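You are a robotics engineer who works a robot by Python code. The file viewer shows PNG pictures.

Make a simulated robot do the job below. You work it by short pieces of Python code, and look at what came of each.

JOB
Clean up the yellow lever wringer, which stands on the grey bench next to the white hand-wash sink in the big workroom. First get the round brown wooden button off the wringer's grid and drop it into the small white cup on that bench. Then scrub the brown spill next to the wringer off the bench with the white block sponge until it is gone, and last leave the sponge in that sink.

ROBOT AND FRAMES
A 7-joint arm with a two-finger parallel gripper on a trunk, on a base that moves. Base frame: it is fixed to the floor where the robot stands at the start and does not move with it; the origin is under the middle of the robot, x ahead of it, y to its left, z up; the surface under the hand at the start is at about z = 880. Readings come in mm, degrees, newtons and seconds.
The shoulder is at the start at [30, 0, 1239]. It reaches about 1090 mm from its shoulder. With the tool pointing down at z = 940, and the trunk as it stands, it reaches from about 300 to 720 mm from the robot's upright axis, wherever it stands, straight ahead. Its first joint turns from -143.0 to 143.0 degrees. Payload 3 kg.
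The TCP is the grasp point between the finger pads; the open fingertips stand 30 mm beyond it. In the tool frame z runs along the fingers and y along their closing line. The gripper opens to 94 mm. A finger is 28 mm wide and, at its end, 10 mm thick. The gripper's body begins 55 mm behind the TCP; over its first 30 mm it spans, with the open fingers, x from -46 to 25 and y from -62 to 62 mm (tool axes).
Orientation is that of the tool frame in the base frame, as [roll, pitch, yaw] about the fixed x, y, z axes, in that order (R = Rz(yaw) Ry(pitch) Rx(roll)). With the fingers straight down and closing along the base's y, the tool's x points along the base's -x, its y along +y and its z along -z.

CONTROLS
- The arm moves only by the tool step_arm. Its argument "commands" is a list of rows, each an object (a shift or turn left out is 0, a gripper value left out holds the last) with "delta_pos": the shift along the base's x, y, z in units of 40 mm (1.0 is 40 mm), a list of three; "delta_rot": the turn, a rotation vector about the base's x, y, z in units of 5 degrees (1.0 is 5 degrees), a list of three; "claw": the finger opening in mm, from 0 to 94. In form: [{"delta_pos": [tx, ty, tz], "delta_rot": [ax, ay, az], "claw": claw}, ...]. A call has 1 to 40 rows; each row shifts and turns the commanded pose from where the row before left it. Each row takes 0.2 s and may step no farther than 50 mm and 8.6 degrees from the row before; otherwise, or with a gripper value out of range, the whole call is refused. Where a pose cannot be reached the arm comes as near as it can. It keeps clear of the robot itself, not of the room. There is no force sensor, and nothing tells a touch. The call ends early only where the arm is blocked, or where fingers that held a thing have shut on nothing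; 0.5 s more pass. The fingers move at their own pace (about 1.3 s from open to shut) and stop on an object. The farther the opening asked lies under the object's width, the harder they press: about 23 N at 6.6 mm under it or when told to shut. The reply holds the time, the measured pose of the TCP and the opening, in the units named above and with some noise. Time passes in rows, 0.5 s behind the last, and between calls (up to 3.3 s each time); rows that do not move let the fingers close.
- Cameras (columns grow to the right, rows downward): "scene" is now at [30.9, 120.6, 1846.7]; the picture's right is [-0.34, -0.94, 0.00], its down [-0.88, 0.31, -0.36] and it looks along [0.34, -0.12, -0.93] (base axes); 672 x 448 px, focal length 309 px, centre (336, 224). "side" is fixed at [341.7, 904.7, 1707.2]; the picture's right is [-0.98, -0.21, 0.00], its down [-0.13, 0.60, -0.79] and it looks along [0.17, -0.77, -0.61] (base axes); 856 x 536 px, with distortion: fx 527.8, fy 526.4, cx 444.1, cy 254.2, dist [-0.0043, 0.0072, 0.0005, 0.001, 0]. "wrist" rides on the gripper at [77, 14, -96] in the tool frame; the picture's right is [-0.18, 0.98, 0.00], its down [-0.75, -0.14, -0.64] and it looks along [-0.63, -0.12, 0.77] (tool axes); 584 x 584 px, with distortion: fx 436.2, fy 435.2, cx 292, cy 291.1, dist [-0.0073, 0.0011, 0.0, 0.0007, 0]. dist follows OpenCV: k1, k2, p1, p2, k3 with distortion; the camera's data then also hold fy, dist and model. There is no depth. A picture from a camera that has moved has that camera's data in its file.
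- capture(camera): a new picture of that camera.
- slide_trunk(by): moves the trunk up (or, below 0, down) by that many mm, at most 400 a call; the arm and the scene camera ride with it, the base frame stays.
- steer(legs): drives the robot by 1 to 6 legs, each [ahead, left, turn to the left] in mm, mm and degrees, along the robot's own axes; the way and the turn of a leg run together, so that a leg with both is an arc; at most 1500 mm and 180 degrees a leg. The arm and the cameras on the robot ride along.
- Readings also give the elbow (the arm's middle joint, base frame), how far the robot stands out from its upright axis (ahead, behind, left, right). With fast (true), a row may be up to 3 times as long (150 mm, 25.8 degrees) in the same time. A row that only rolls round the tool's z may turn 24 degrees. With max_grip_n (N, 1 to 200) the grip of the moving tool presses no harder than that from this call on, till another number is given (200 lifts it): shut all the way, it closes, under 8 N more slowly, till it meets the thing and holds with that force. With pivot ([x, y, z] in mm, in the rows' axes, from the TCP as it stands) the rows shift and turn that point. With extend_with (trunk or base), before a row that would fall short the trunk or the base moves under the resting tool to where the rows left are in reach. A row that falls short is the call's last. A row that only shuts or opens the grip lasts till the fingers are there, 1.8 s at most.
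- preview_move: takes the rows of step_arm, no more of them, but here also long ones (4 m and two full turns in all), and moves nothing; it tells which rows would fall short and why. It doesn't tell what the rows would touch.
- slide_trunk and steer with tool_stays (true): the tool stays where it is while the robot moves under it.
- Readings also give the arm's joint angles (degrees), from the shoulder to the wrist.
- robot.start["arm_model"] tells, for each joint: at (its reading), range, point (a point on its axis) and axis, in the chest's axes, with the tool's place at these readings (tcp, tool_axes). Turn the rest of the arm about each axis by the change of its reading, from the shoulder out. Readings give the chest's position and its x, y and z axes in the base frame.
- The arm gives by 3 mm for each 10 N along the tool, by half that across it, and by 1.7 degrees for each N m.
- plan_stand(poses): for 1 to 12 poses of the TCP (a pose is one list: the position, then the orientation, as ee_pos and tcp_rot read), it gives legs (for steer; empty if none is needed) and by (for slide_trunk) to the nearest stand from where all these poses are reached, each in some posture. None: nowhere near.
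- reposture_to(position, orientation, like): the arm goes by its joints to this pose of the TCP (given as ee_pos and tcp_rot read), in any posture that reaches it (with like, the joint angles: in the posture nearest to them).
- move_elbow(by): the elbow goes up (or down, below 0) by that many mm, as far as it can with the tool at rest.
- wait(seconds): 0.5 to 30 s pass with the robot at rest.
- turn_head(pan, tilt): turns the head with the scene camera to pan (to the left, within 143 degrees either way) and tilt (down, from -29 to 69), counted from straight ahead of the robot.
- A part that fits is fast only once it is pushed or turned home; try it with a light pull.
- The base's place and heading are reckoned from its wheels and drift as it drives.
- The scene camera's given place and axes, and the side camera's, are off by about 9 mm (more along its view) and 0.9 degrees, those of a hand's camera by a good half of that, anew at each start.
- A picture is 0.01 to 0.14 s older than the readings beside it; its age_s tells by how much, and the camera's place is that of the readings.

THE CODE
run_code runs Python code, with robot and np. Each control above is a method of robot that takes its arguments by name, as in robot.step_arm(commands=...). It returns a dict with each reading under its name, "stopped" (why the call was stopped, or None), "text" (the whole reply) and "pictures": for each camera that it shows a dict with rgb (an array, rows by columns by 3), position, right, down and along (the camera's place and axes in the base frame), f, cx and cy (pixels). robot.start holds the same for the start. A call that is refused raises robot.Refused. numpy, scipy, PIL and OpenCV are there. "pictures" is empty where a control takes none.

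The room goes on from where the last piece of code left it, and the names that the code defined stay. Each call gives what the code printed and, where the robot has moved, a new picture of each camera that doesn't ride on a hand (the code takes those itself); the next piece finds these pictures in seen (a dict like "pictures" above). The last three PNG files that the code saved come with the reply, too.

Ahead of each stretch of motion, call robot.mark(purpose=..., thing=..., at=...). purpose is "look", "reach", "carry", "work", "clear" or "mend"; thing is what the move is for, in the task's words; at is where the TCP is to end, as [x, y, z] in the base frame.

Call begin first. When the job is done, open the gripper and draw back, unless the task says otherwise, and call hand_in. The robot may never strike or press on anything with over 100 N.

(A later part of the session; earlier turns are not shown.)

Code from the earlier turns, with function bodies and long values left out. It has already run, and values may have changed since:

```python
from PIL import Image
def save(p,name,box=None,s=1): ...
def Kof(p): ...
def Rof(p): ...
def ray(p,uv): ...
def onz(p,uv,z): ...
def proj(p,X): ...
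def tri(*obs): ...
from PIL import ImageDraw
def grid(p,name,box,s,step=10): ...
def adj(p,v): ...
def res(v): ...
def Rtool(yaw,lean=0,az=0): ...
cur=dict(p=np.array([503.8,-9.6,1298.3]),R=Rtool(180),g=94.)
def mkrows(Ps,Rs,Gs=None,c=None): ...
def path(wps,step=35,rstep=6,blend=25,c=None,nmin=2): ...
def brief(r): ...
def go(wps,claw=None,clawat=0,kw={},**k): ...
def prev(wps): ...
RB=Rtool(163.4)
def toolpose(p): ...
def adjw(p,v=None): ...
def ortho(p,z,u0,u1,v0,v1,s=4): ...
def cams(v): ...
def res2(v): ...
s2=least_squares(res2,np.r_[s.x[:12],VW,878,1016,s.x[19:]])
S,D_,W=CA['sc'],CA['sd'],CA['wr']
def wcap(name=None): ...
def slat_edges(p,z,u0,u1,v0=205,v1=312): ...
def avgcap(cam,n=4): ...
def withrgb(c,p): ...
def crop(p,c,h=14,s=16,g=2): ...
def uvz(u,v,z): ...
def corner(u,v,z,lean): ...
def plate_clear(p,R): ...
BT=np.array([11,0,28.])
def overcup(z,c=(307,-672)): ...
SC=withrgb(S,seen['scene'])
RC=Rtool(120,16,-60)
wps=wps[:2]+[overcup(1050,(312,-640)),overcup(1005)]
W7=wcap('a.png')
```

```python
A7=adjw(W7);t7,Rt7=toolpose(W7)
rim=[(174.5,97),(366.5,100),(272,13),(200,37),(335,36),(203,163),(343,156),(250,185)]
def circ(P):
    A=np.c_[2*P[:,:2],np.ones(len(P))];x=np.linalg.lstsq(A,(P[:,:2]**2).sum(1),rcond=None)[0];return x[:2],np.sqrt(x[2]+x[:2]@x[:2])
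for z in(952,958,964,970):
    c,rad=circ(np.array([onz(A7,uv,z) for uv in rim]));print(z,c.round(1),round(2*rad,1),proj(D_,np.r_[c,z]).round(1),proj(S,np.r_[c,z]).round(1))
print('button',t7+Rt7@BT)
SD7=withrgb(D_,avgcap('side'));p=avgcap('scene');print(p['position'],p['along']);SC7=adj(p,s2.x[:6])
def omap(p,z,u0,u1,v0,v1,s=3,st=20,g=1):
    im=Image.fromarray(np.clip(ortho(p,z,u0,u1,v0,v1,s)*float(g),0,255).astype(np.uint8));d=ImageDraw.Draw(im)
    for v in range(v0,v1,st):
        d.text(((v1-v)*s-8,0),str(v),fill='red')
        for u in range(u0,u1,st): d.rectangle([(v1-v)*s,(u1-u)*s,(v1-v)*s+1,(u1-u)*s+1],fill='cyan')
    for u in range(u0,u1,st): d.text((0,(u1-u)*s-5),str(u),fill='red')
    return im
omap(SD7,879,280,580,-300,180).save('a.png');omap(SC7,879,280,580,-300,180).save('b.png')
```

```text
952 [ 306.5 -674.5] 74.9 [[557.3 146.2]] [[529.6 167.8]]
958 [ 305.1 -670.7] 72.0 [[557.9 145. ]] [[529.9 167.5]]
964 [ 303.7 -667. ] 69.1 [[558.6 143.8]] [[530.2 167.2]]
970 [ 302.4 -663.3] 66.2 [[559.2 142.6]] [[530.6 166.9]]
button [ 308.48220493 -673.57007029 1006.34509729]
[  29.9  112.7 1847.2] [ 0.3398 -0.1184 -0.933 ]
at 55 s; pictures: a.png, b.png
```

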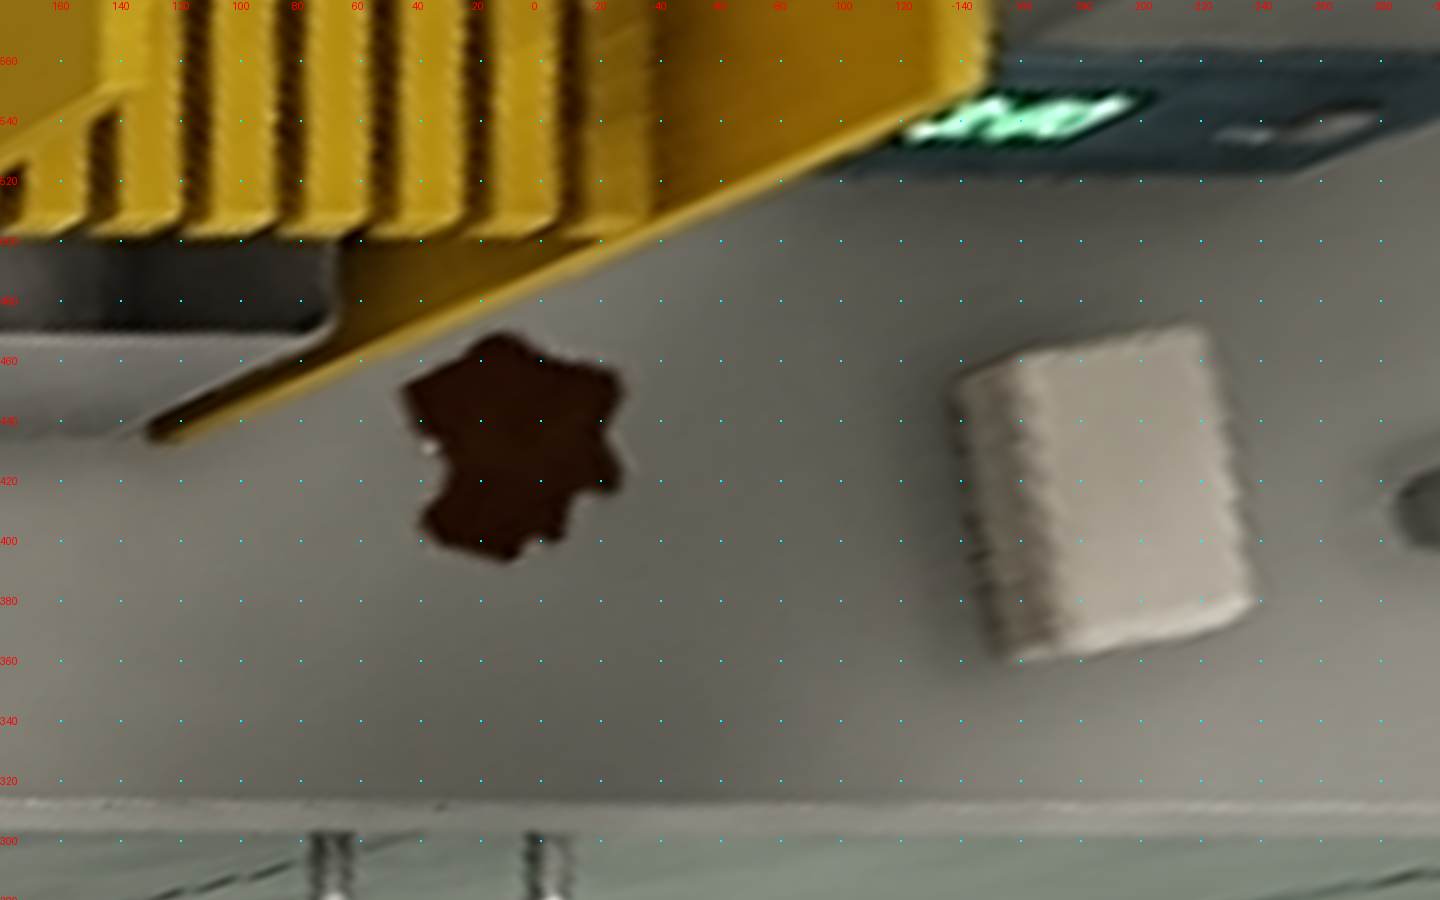

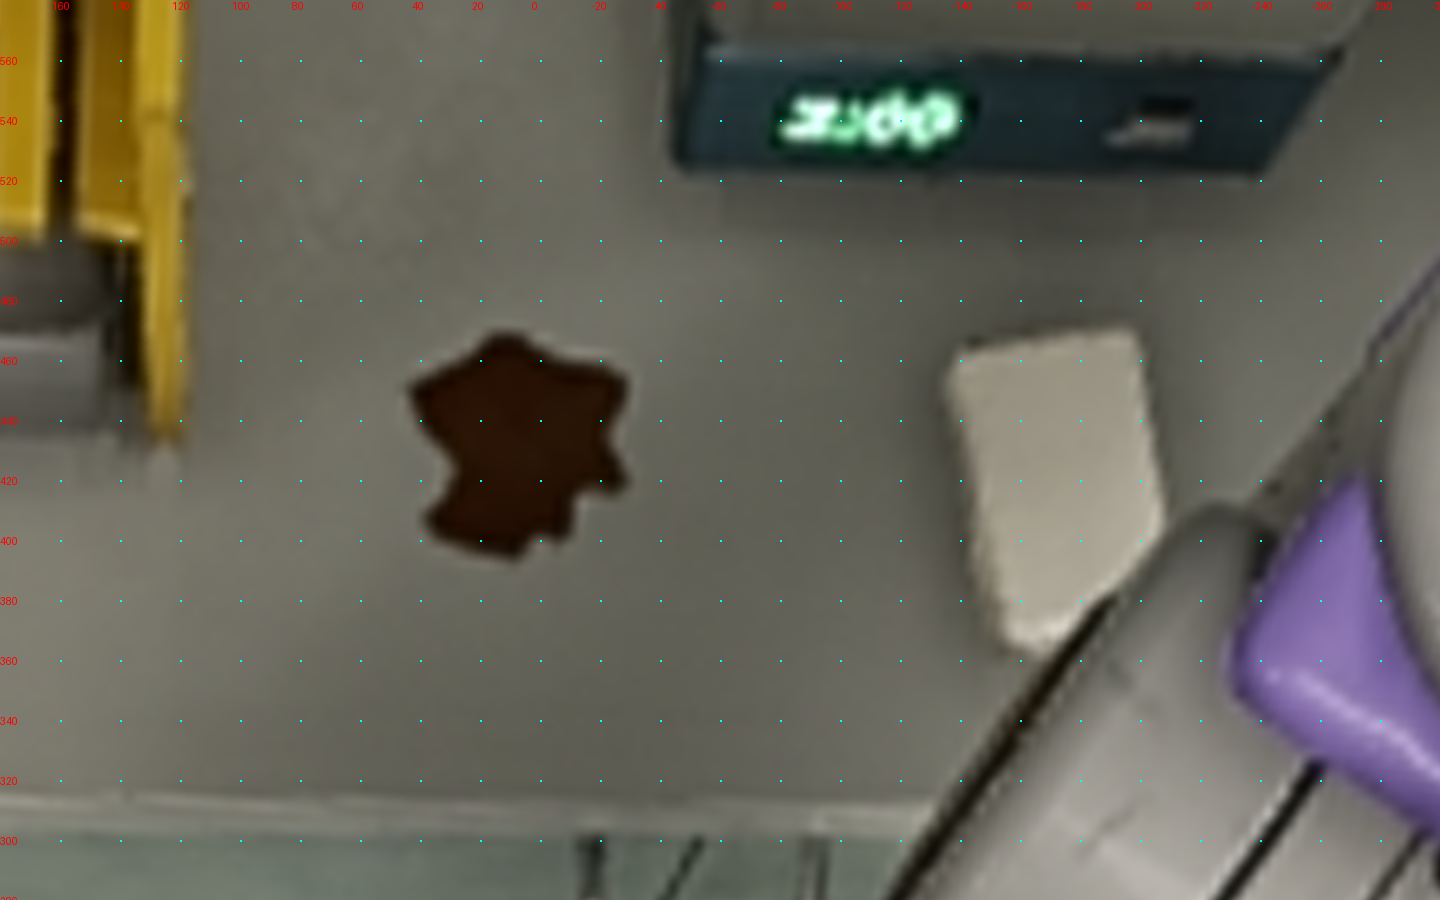

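```python
cur['p']=t7.copy()
tg=overcup(958,(302.5,-667))
robot.mark(purpose='carry',thing='round brown wooden button',at=[float(x) for x in tg[0]])
r=go([tg],step=18)
W8=wcap('a.png');A8=adjw(W8)
im=Image.open('a.png');d=ImageDraw.Draw(im)
for a in np.linspace(0,6.28,40):
    x,y=proj(A8,np.array([305.3+36.3*np.cos(a),-671.3+36.3*np.sin(a),957]))[0]*2;d.ellipse([x-2,y-2,x+2,y+2],fill='red')
im.save('a.png')
```

```text
5 rows; aim [ 303.9 -669.5  987.9]
{'stopped': None, 't': 57.0, 'ee_pos': [303.6, -668.6, 986.9], 'tcp_rot': [-179.8, 15.9, 120.2], 'finger_gap': 27.1, 'joint angles': [51.6, 29.6, 12.1, 9.1, 6.0, 13.1, -20.1], 'elbow': [223.2, -439.6, 1368.1], 'trunk travel left (down, up)': [-331.0, 59.0]}
tcp by cam [ 304.2 -669.1  987.4]
at 57 s; pictures: scene, side, a.png
```

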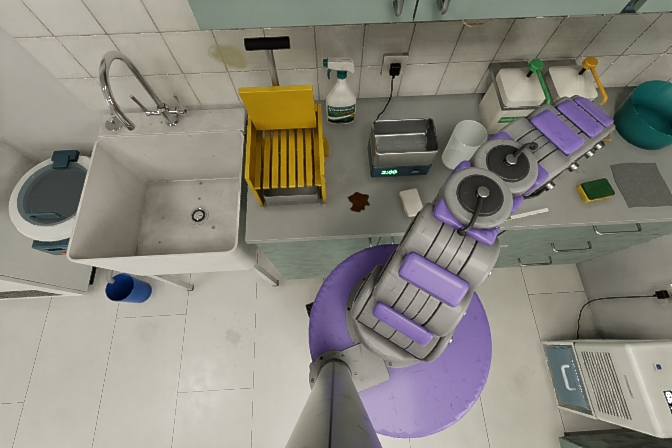

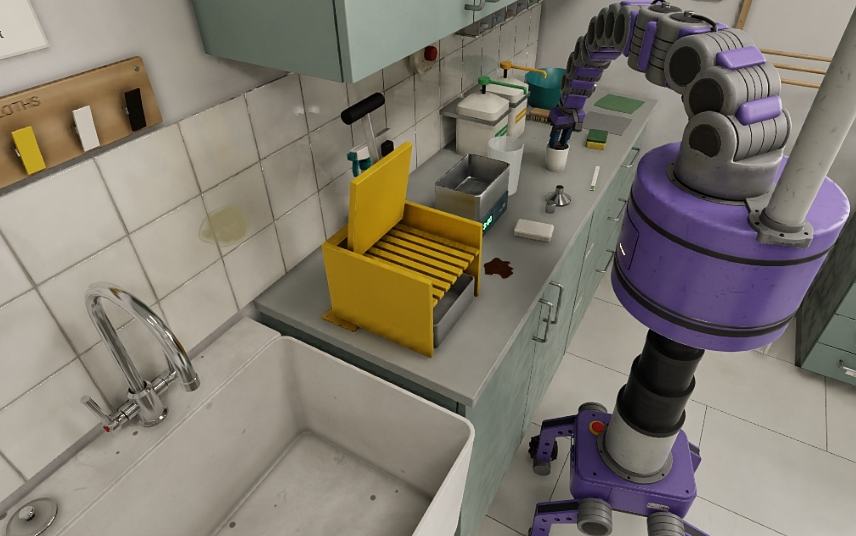

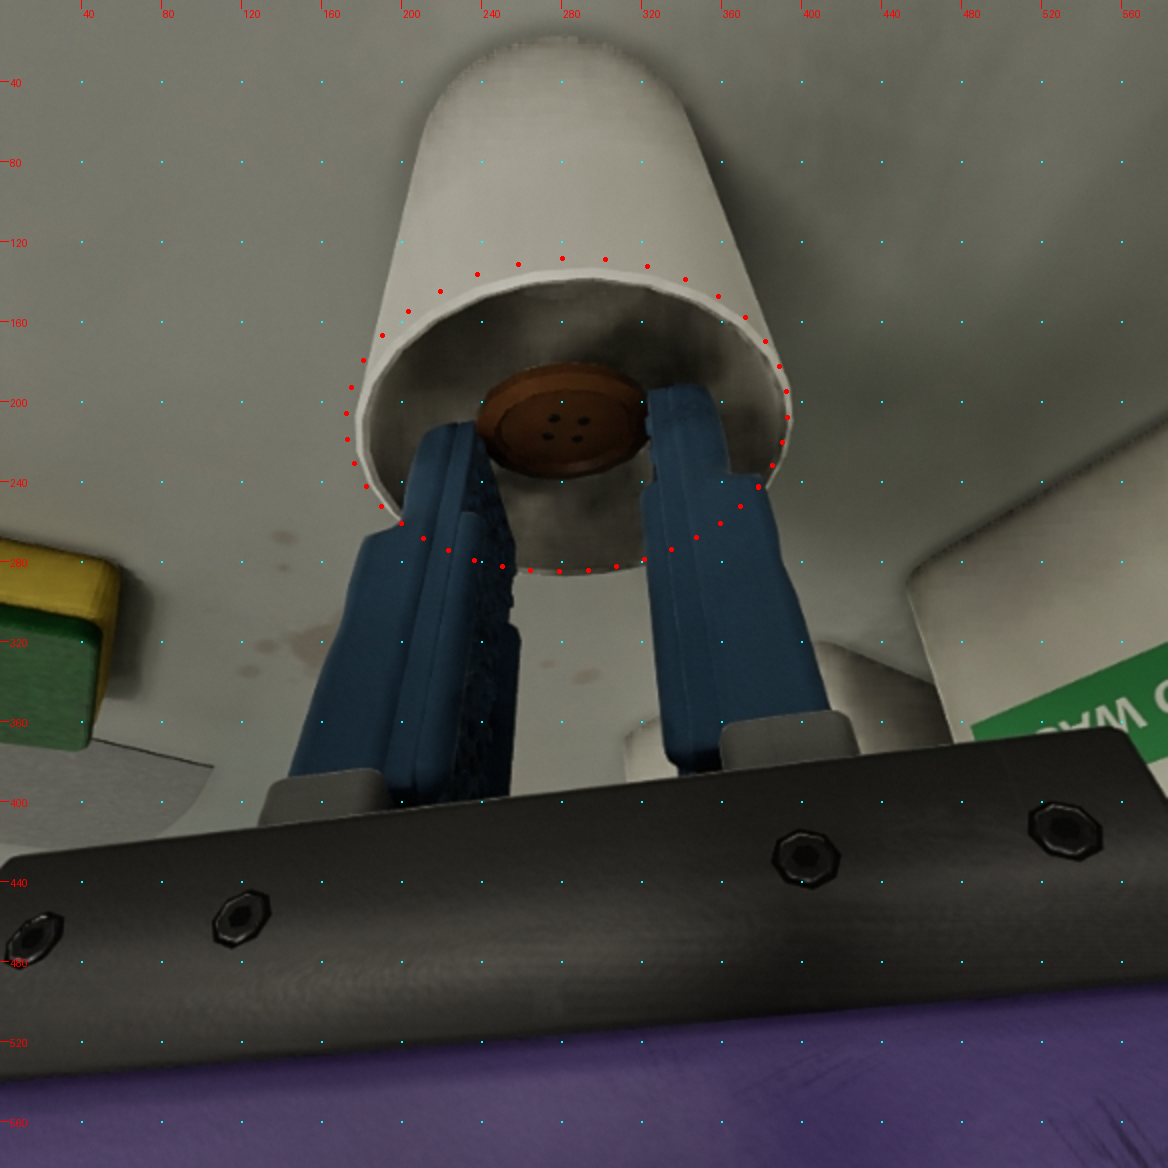

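```python
robot.mark(purpose='clear',thing='round brown wooden button',at=[306,-655,1075])
Ps,Rs=path([([304,-669,1025],Rtool(121,13,-60)),([306,-655,1075],Rtool(127,4,-60))],step=28,blend=12)
r=robot.step_arm(commands=[{'claw':37},{'delta_pos':[0,0,0]}]+mkrows(Ps,Rs));cur['p'],cur['R']=Ps[-1],Rs[-1];brief(r)
W9=wcap('a.png')
Image.fromarray(np.hstack([np.array(omap(p,z,340,490,-230,-110,4,10)) for z in (897,) for p in (SD7,SC7)])).save('b.png')
```

```text
{'stopped': None, 't': 59.2, 'ee_pos': [307.0, -655.1, 1074.5], 'tcp_rot': [-179.2, 4.0, 126.8], 'finger_gap': 36.8, 'joint angles': [50.9, 28.3, 11.4, 5.7, -1.4, 22.6, -19.9], 'elbow': [235.2, -439.9, 1413.8], 'trunk travel left (down, up)': [-331.0, 59.0]}
tcp by cam [ 306.  -653.9 1074.8]
at 59 s; pictures: scene, side, a.png, b.png
```

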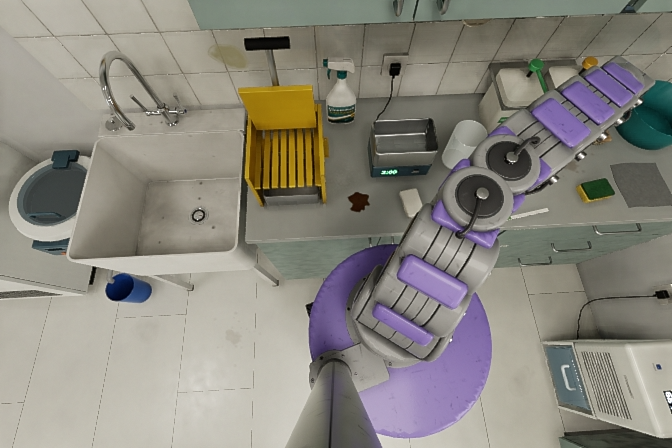

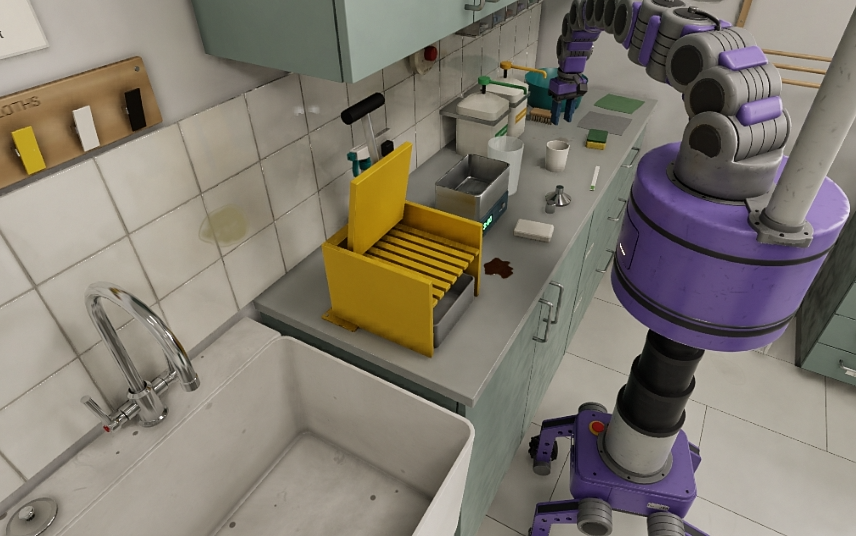

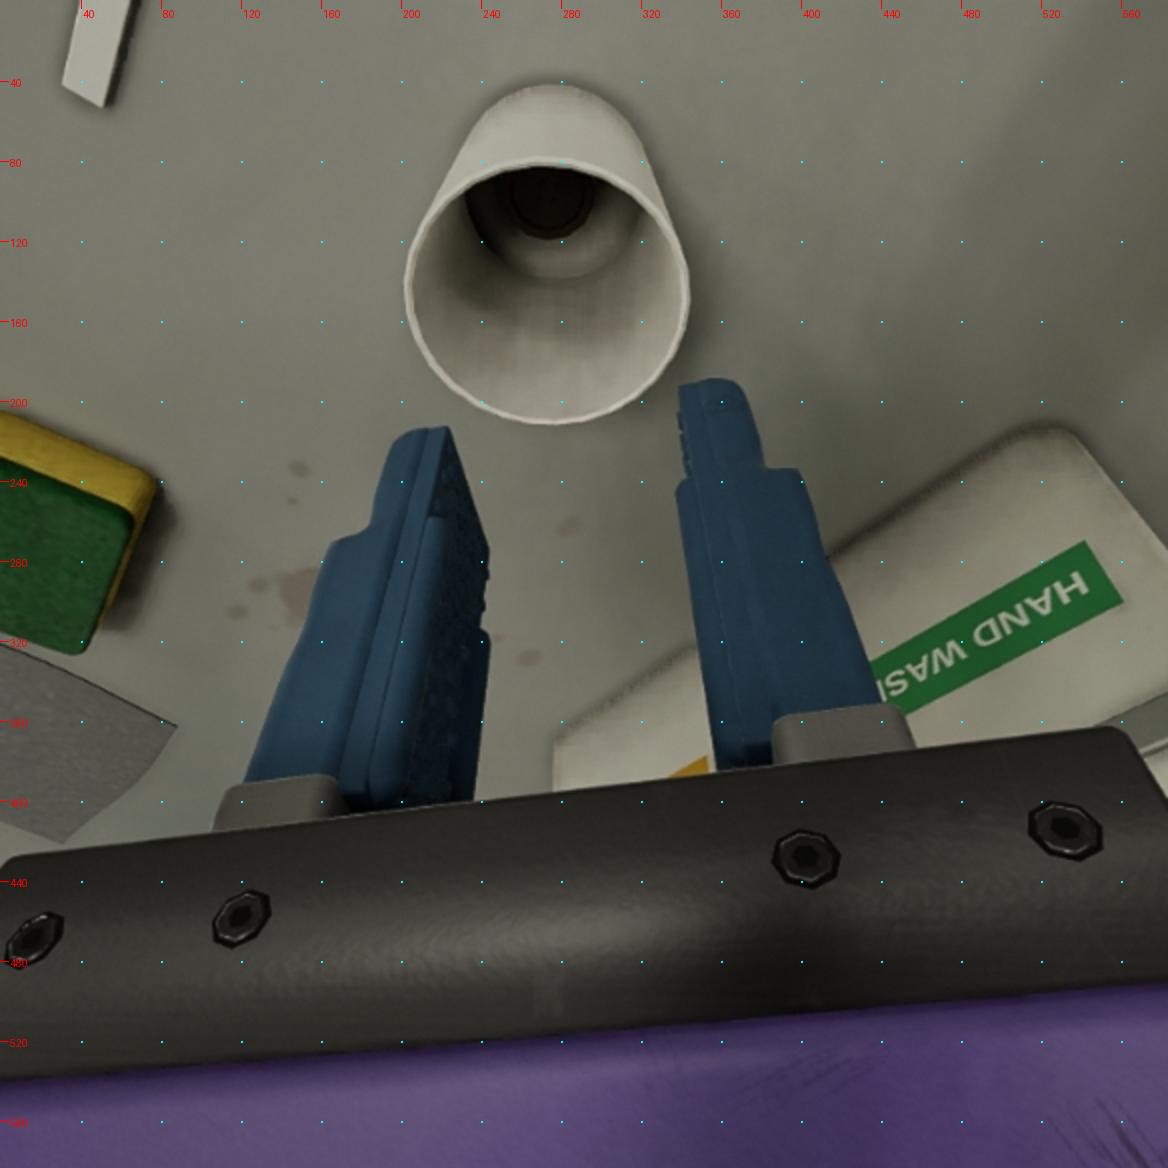

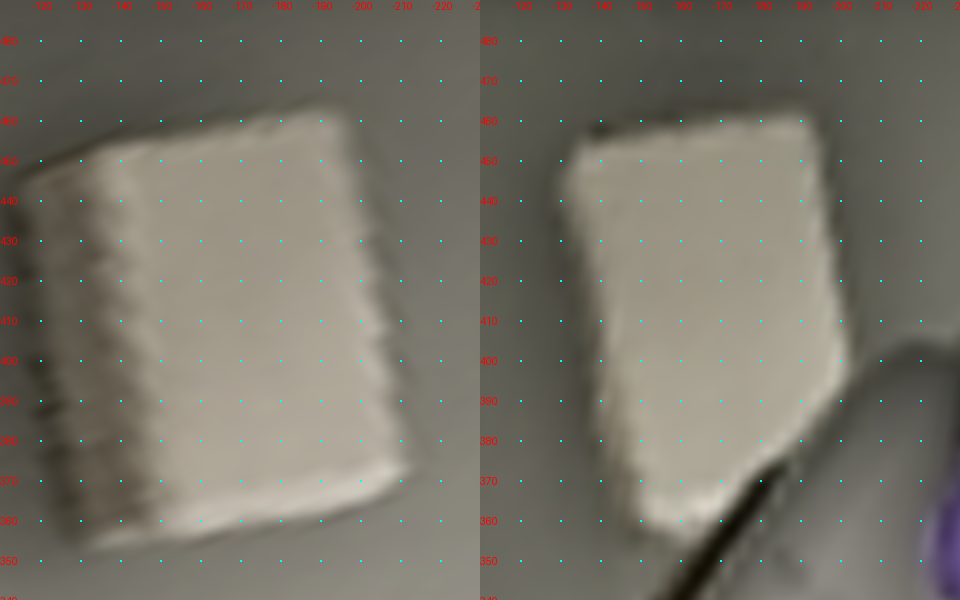

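```python
RS=Rtool(172.6)
wps=[([318,-480,1070],Rtool(148,0,-60)),([343,-300,1020],Rtool(170)),([345,-280,975],RS)]
pv=prev(wps+[([345,-280,915],RS),([345,-280,945],RS),(uvz(432,-40,940),RB),(uvz(432,-40,910),RB),(uvz(432,45,910),RB),(uvz(410,-40,910),RB)])
if 'every' in pv['text']:
    robot.mark(purpose='reach',thing='white block sponge',at=[345,-280,918])
    r=go(wps,claw=84,clawat=1,step=40,blend=25)
    W10=wcap('a.png');A10=adjw(W10)
    Image.fromarray(np.hstack([np.array(omap(A10,z,340,490,-230,-110,4,10)) for z in (896,902)])).save('b.png')
```

```text
every row is in reach
12 rows; aim [ 345. -280.  975.]
{'stopped': None, 't': 65.6, 'ee_pos': [345.5, -278.3, 973.8], 'tcp_rot': [179.9, -0.1, 172.7], 'finger_gap': 83.6, 'joint angles': [41.3, 20.9, 0.4, 28.9, -14.2, 0.6, -20.4], 'elbow': [339.2, -275.0, 1435.1], 'trunk travel left (down, up)': [-331.0, 59.0]}
tcp by cam [ 344.8 -278.4  974.8]
at 66 s; pictures: scene, side, a.png, b.png
```

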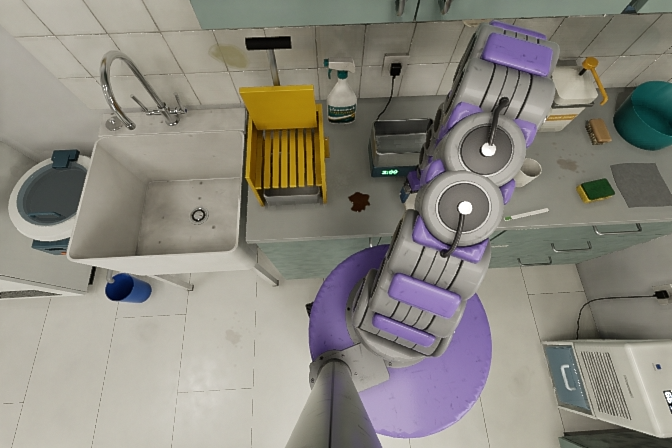

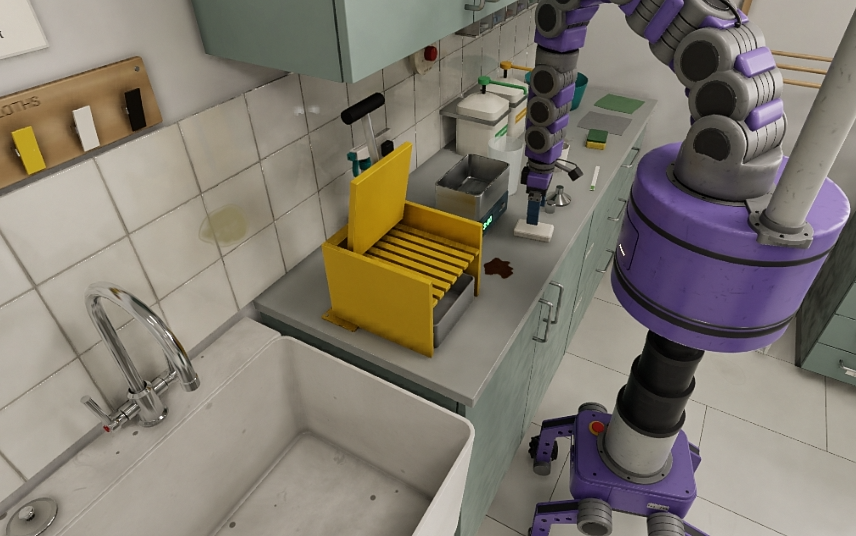

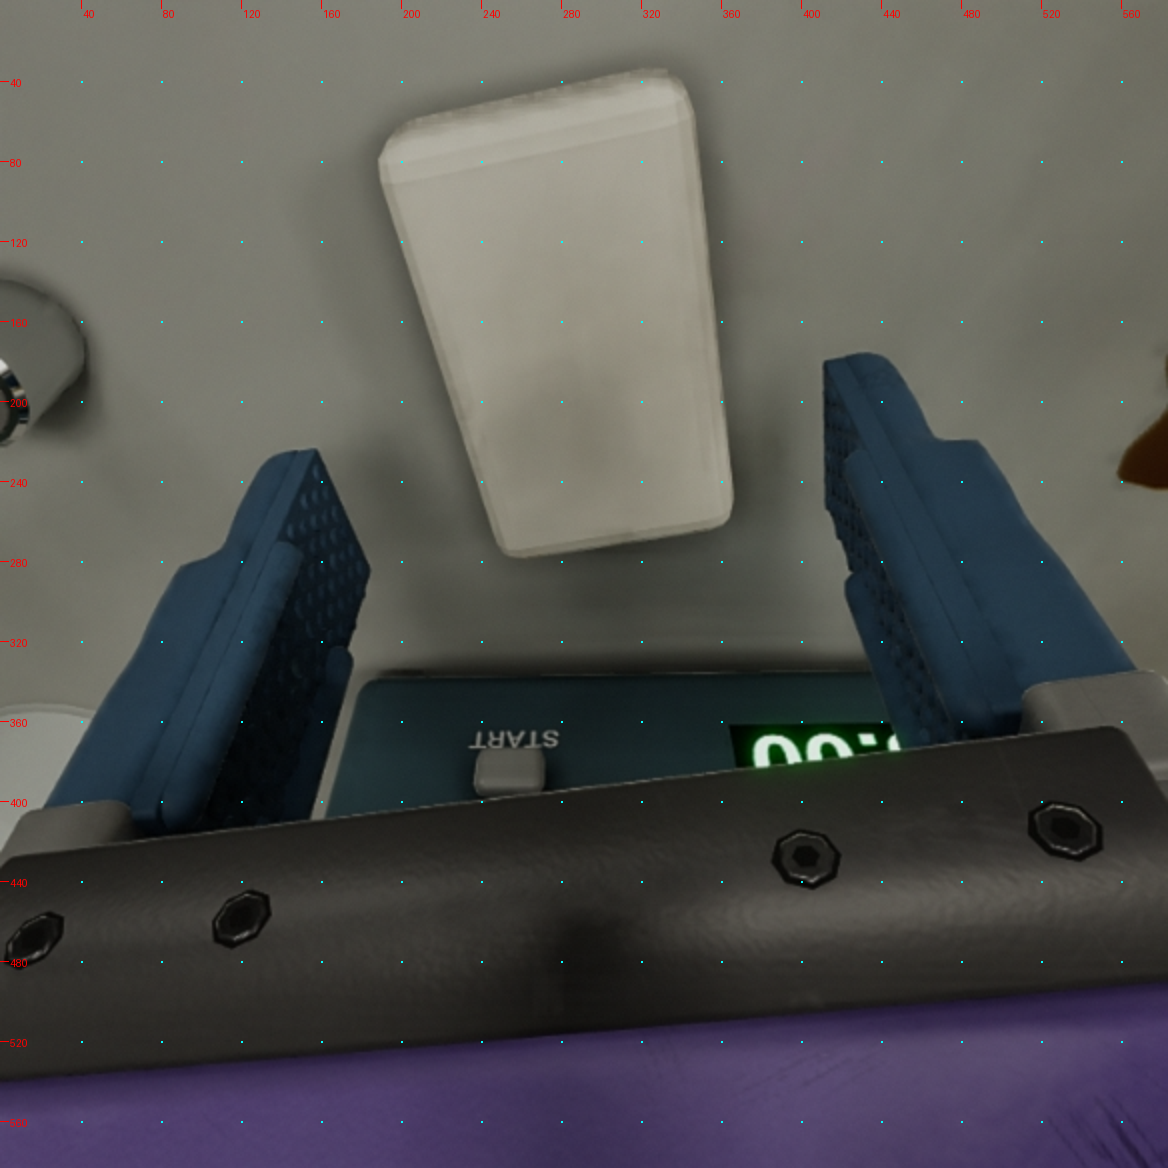

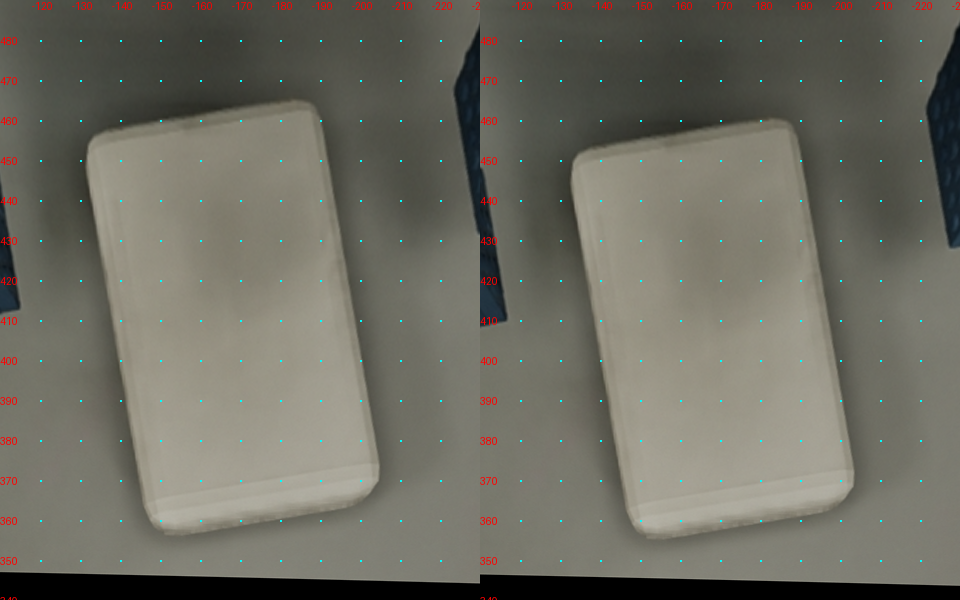

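```python
t10=toolpose(W10)[0];cur['p']=t10.copy()
RS=Rtool(173)
robot.mark(purpose='reach',thing='white block sponge',at=[345,-278,918])
r=go([([345,-278,918],RS)],step=20)
W11=wcap('a.png');A11=adjw(W11)
Image.fromarray(np.hstack([np.array(omap(p,z,340,490,-230,-110,3,10)) for z in (896,902) for p in (A10,A11)])).save('b.png')
grid(avgcap('side'),'c.png',(495,190,575,260),12)
```

```text
5 rows; aim [ 345. -278.  918.]
{'stopped': None, 't': 67.0, 'ee_pos': [345.2, -280.0, 916.8], 'tcp_rot': [179.9, -0.1, 172.7], 'finger_gap': 83.6, 'joint angles': [42.1, 24.2, -0.8, 27.3, -13.6, -0.6, -19.7], 'elbow': [349.1, -280.8, 1381.6], 'trunk travel left (down, up)': [-331.0, 59.0]}
tcp by cam [ 345.1 -279.7  916.6]
at 69 s; pictures: scene, side, a.png, b.png, c.png
```

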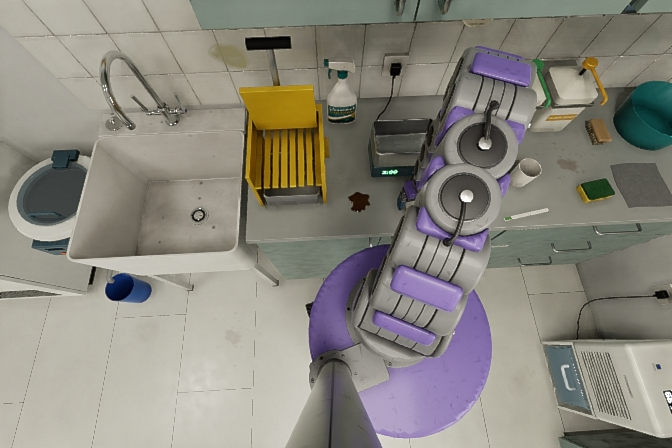

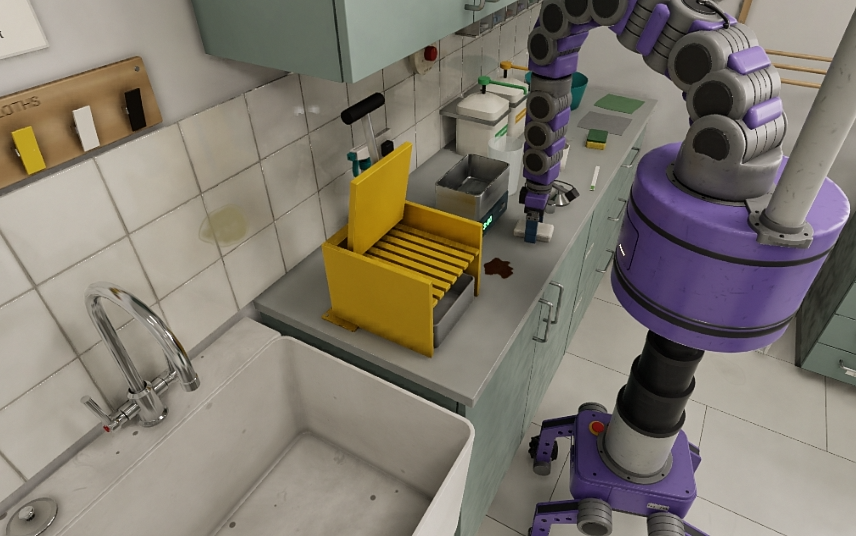

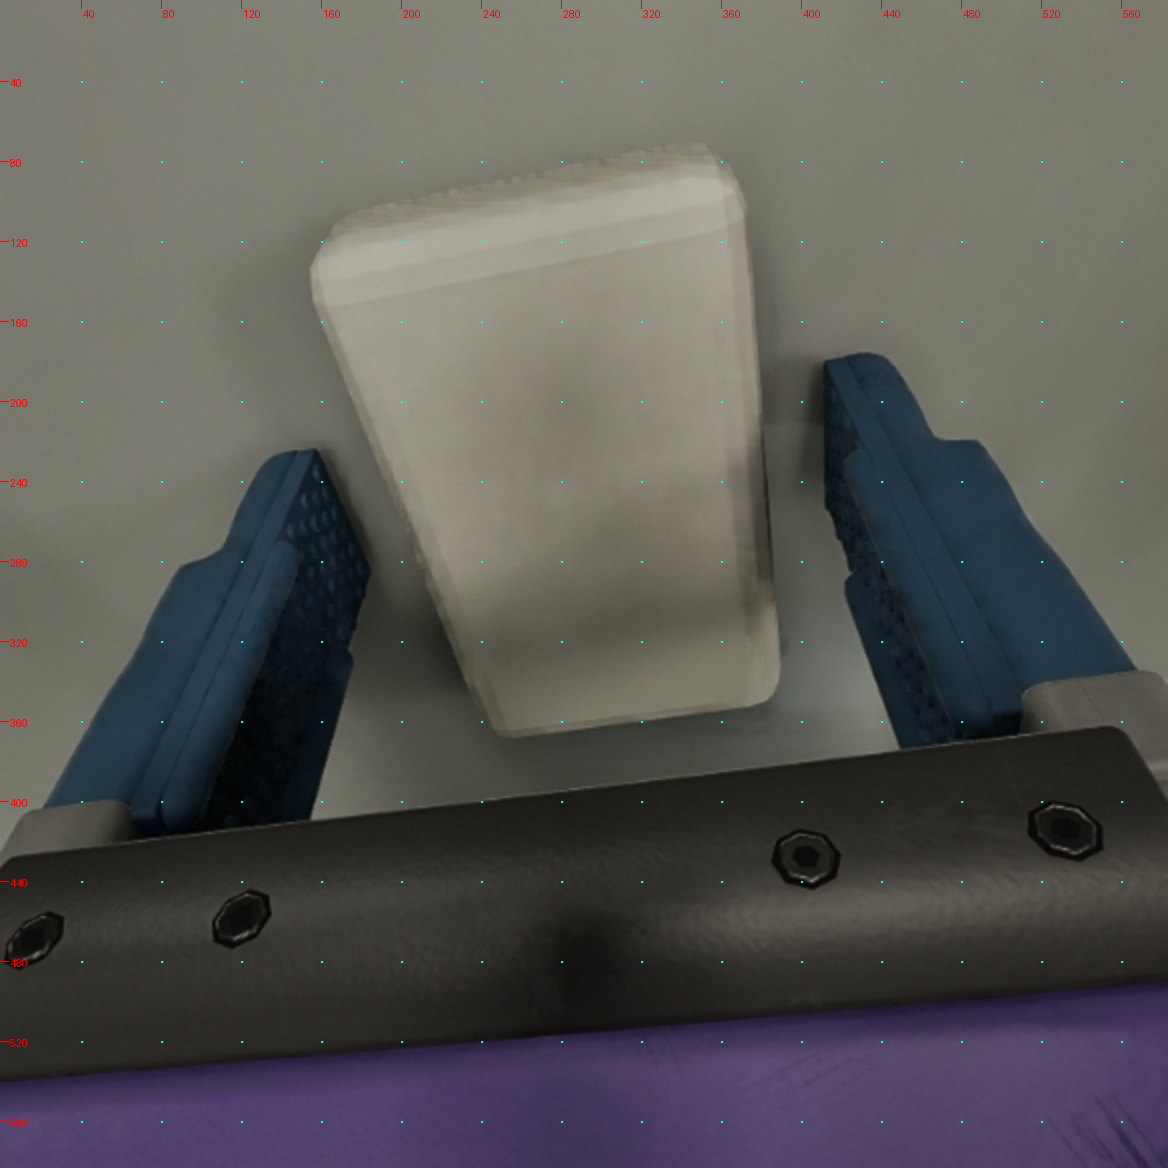

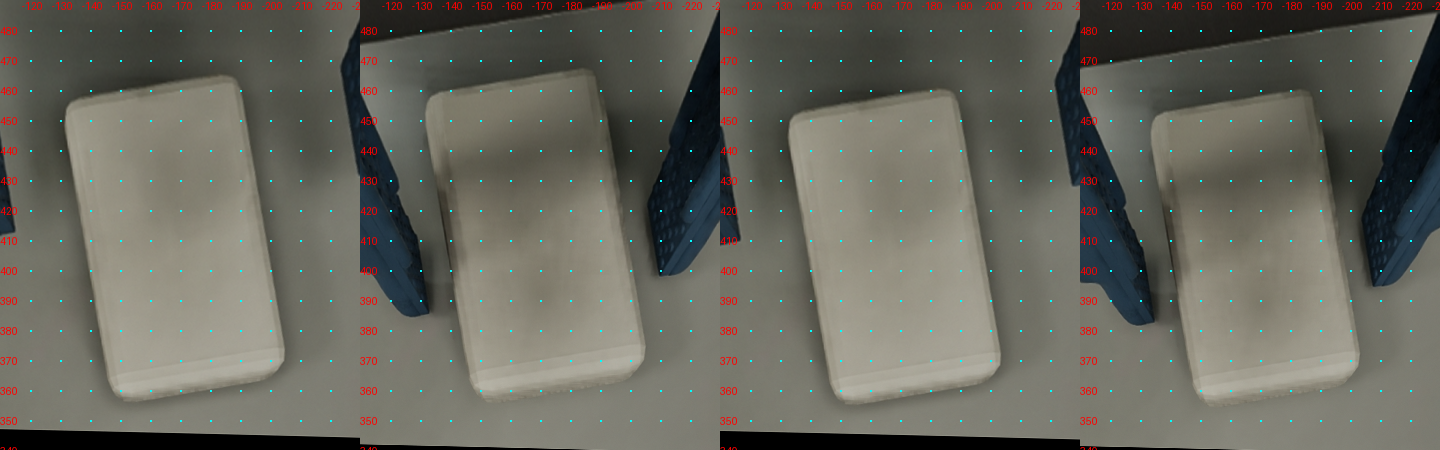

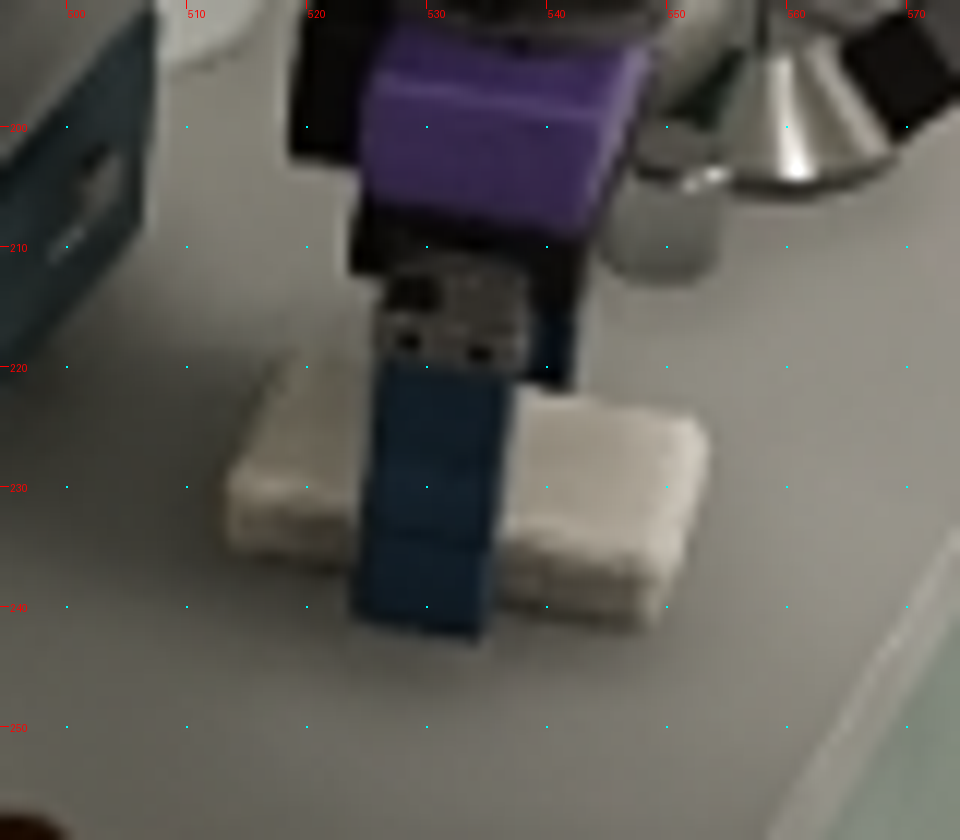

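```python
r=robot.step_arm(commands=[{'claw':0}],max_grip_n=30);brief(r)
if 35<r['finger_gap']<65:
    robot.mark(purpose='carry',thing='white block sponge',at=[float(x) for x in uvz(431,-38,917)])
    cur['p']=toolpose(W11)[0].copy()
    r=go([(uvz(412,-160,945),Rtool(172)),(uvz(428,-65,942),Rtool(164.5)),(uvz(431,-48,928),RB)],step=28,blend=10)
W12=wcap('a.png');A12=adjw(W12)
omap(A12,879,340,540,-120,140,4,10).save('b.png')
grid(avgcap('side'),'c.png',(465,205,565,295),10)
```

```text
{'stopped': None, 't': 74.1, 'ee_pos': [345.1, -278.8, 917.2], 'tcp_rot': [-179.7, -0.1, 173.1], 'finger_gap': 19.3, 'joint angles': [42.3, 24.1, -1.3, 27.4, -13.5, -0.8, -19.5], 'elbow': [348.1, -279.0, 1382.1], 'trunk travel left (down, up)': [-331.0, 59.0]}
tcp by cam [ 344.4 -278.   918.2]
at 76 s; pictures: scene, side, a.png, b.png, c.png
```

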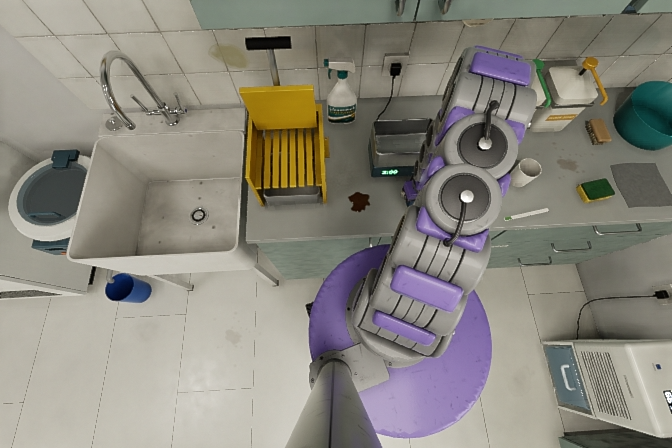

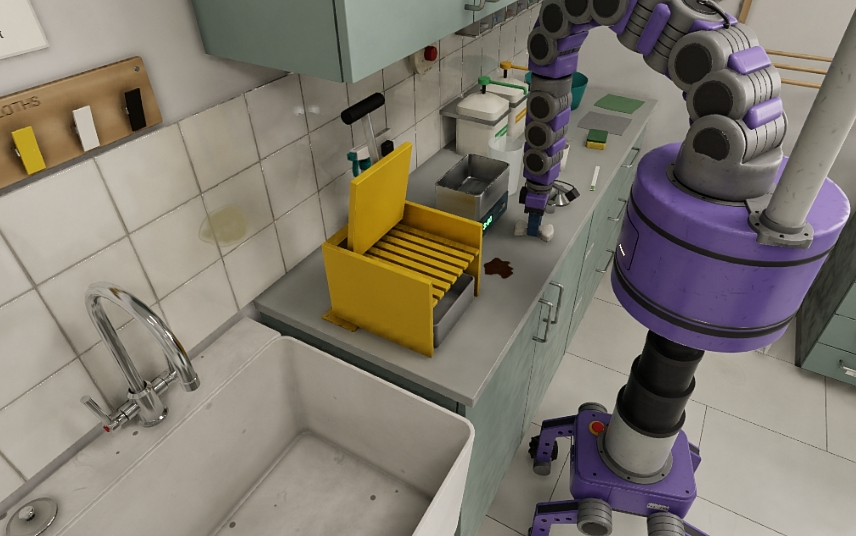

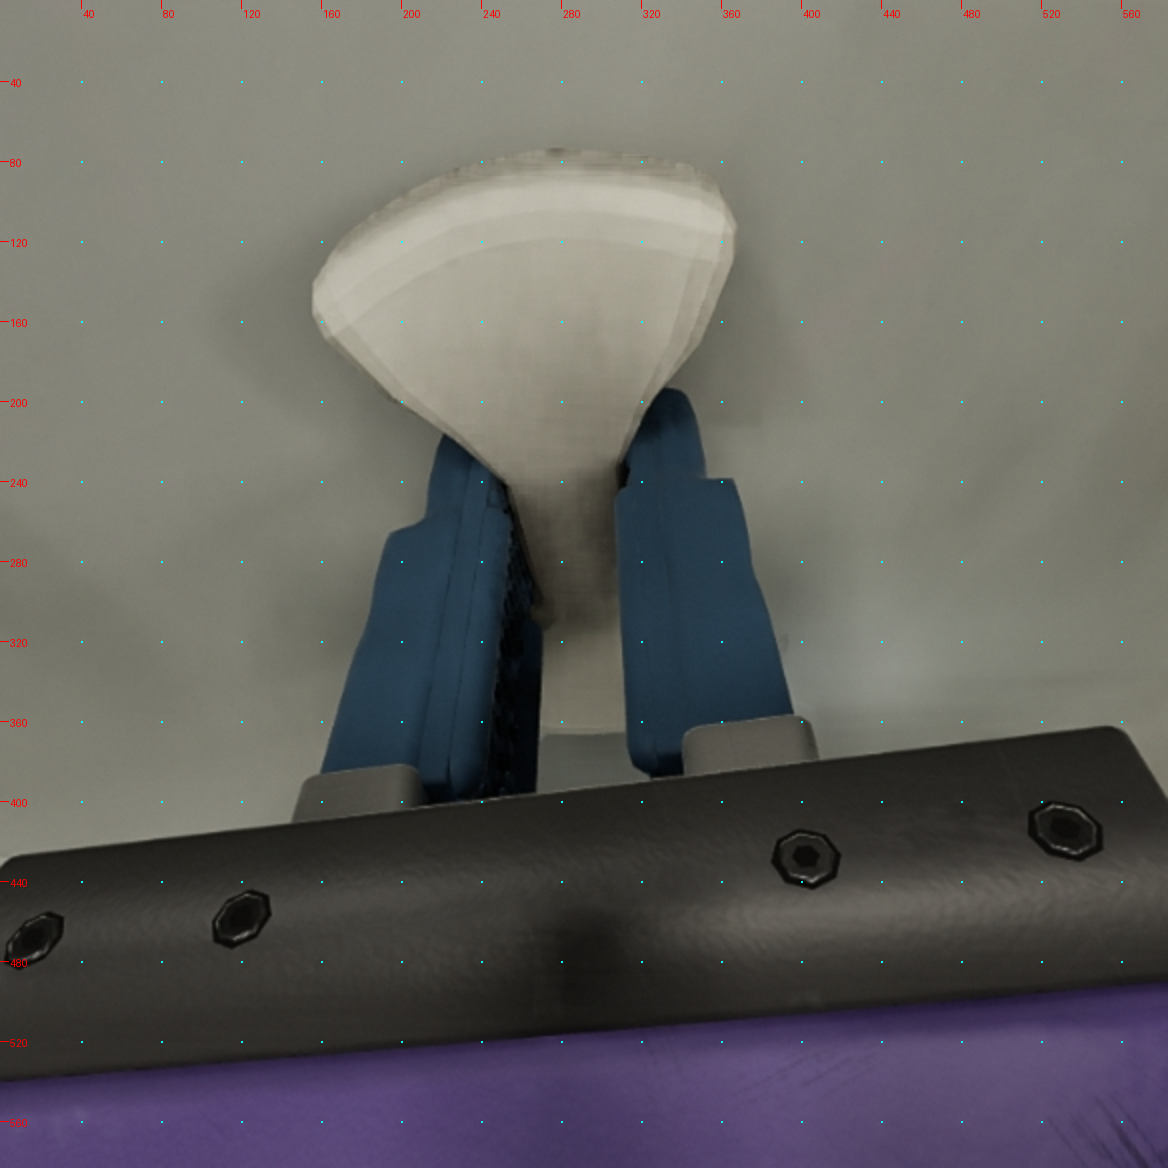

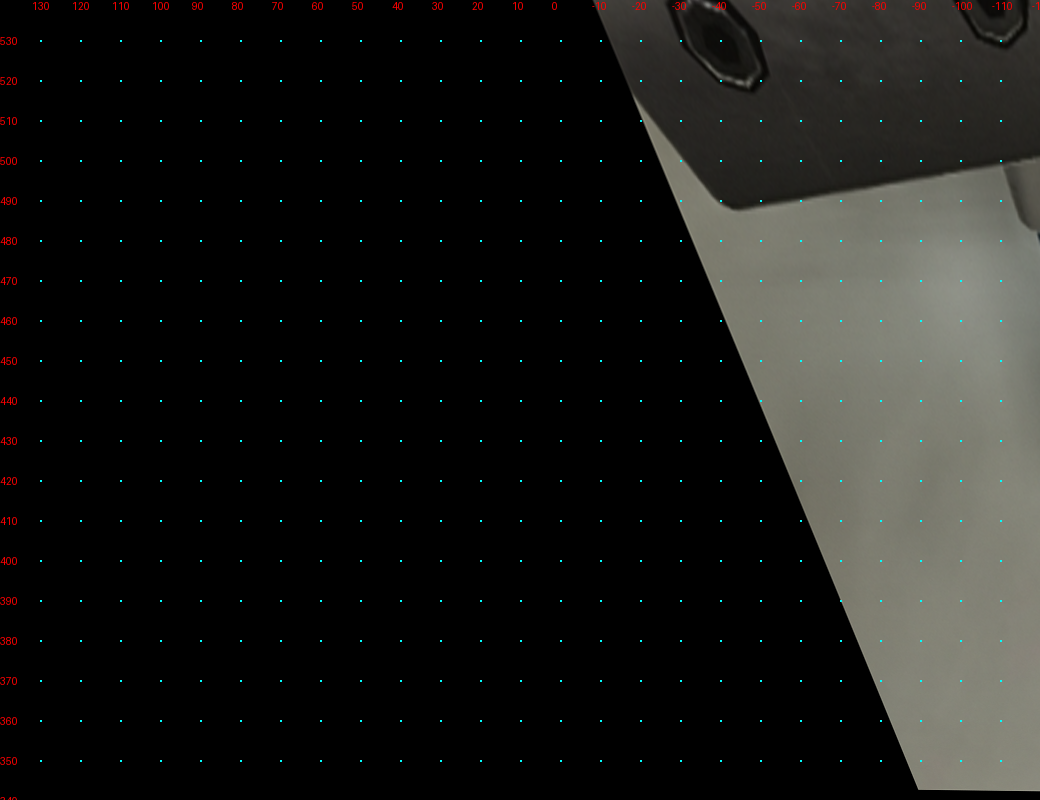

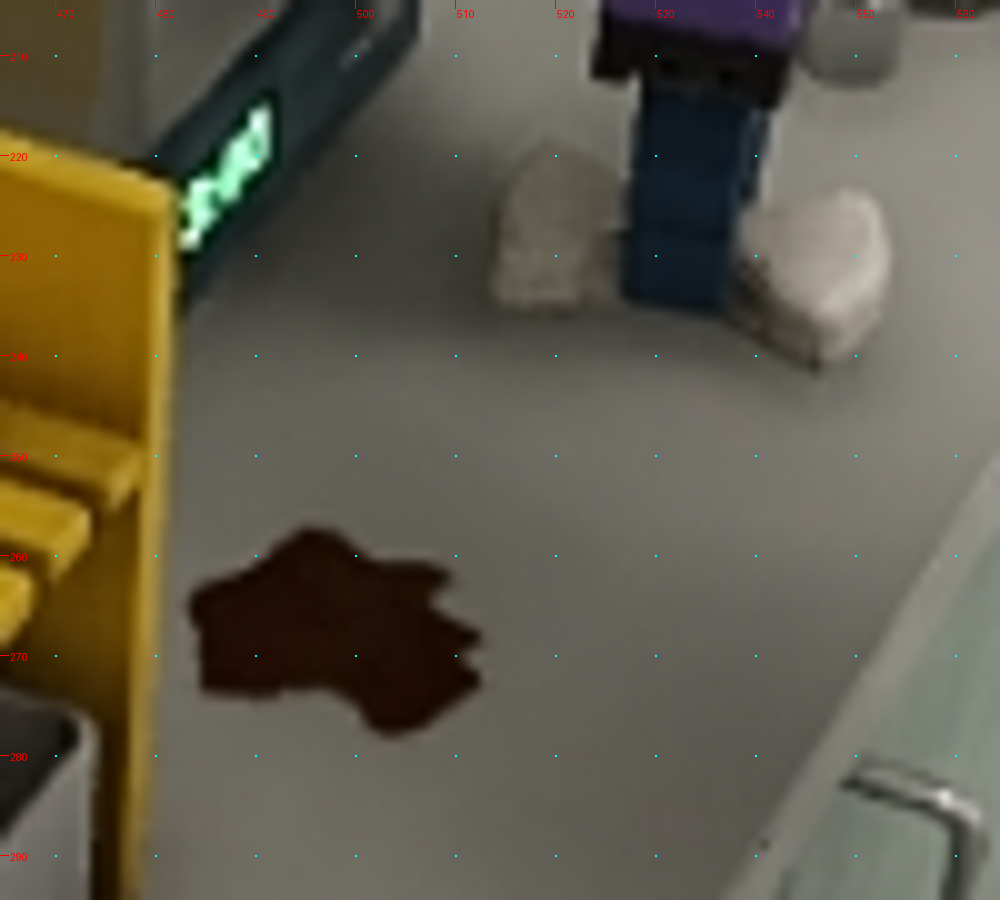

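```python
robot.mark(purpose='carry',thing='white block sponge',at=[float(x) for x in uvz(431,-48,925)])
cur['p']=np.array([345,-279,917.]);cur['R']=RS
r=go([(uvz(412,-160,945),Rtool(172)),(uvz(428,-68,942),Rtool(164.5)),(uvz(431,-50,926),RB)],step=28,blend=10)
W12=wcap('a.png');A12=adjw(W12)
omap(A12,879,340,540,-120,140,4,10).save('b.png')
grid(avgcap('side'),'c.png',(465,205,565,295),10)
```

```text
7 rows; aim [ 398.8 -171.   926. ]
{'stopped': None, 't': 77.8, 'ee_pos': [398.1, -171.6, 926.4], 'tcp_rot': [-179.8, -0.3, 163.7], 'finger_gap': 19.6, 'joint angles': [25.0, 23.5, -0.3, 28.5, -1.0, -1.5, -7.1], 'elbow': [409.9, -168.7, 1389.5], 'trunk travel left (down, up)': [-331.0, 59.0]}
tcp by cam [ 398.6 -169.   927.4]
at 80 s; pictures: scene, side, a.png, b.png, c.png
```

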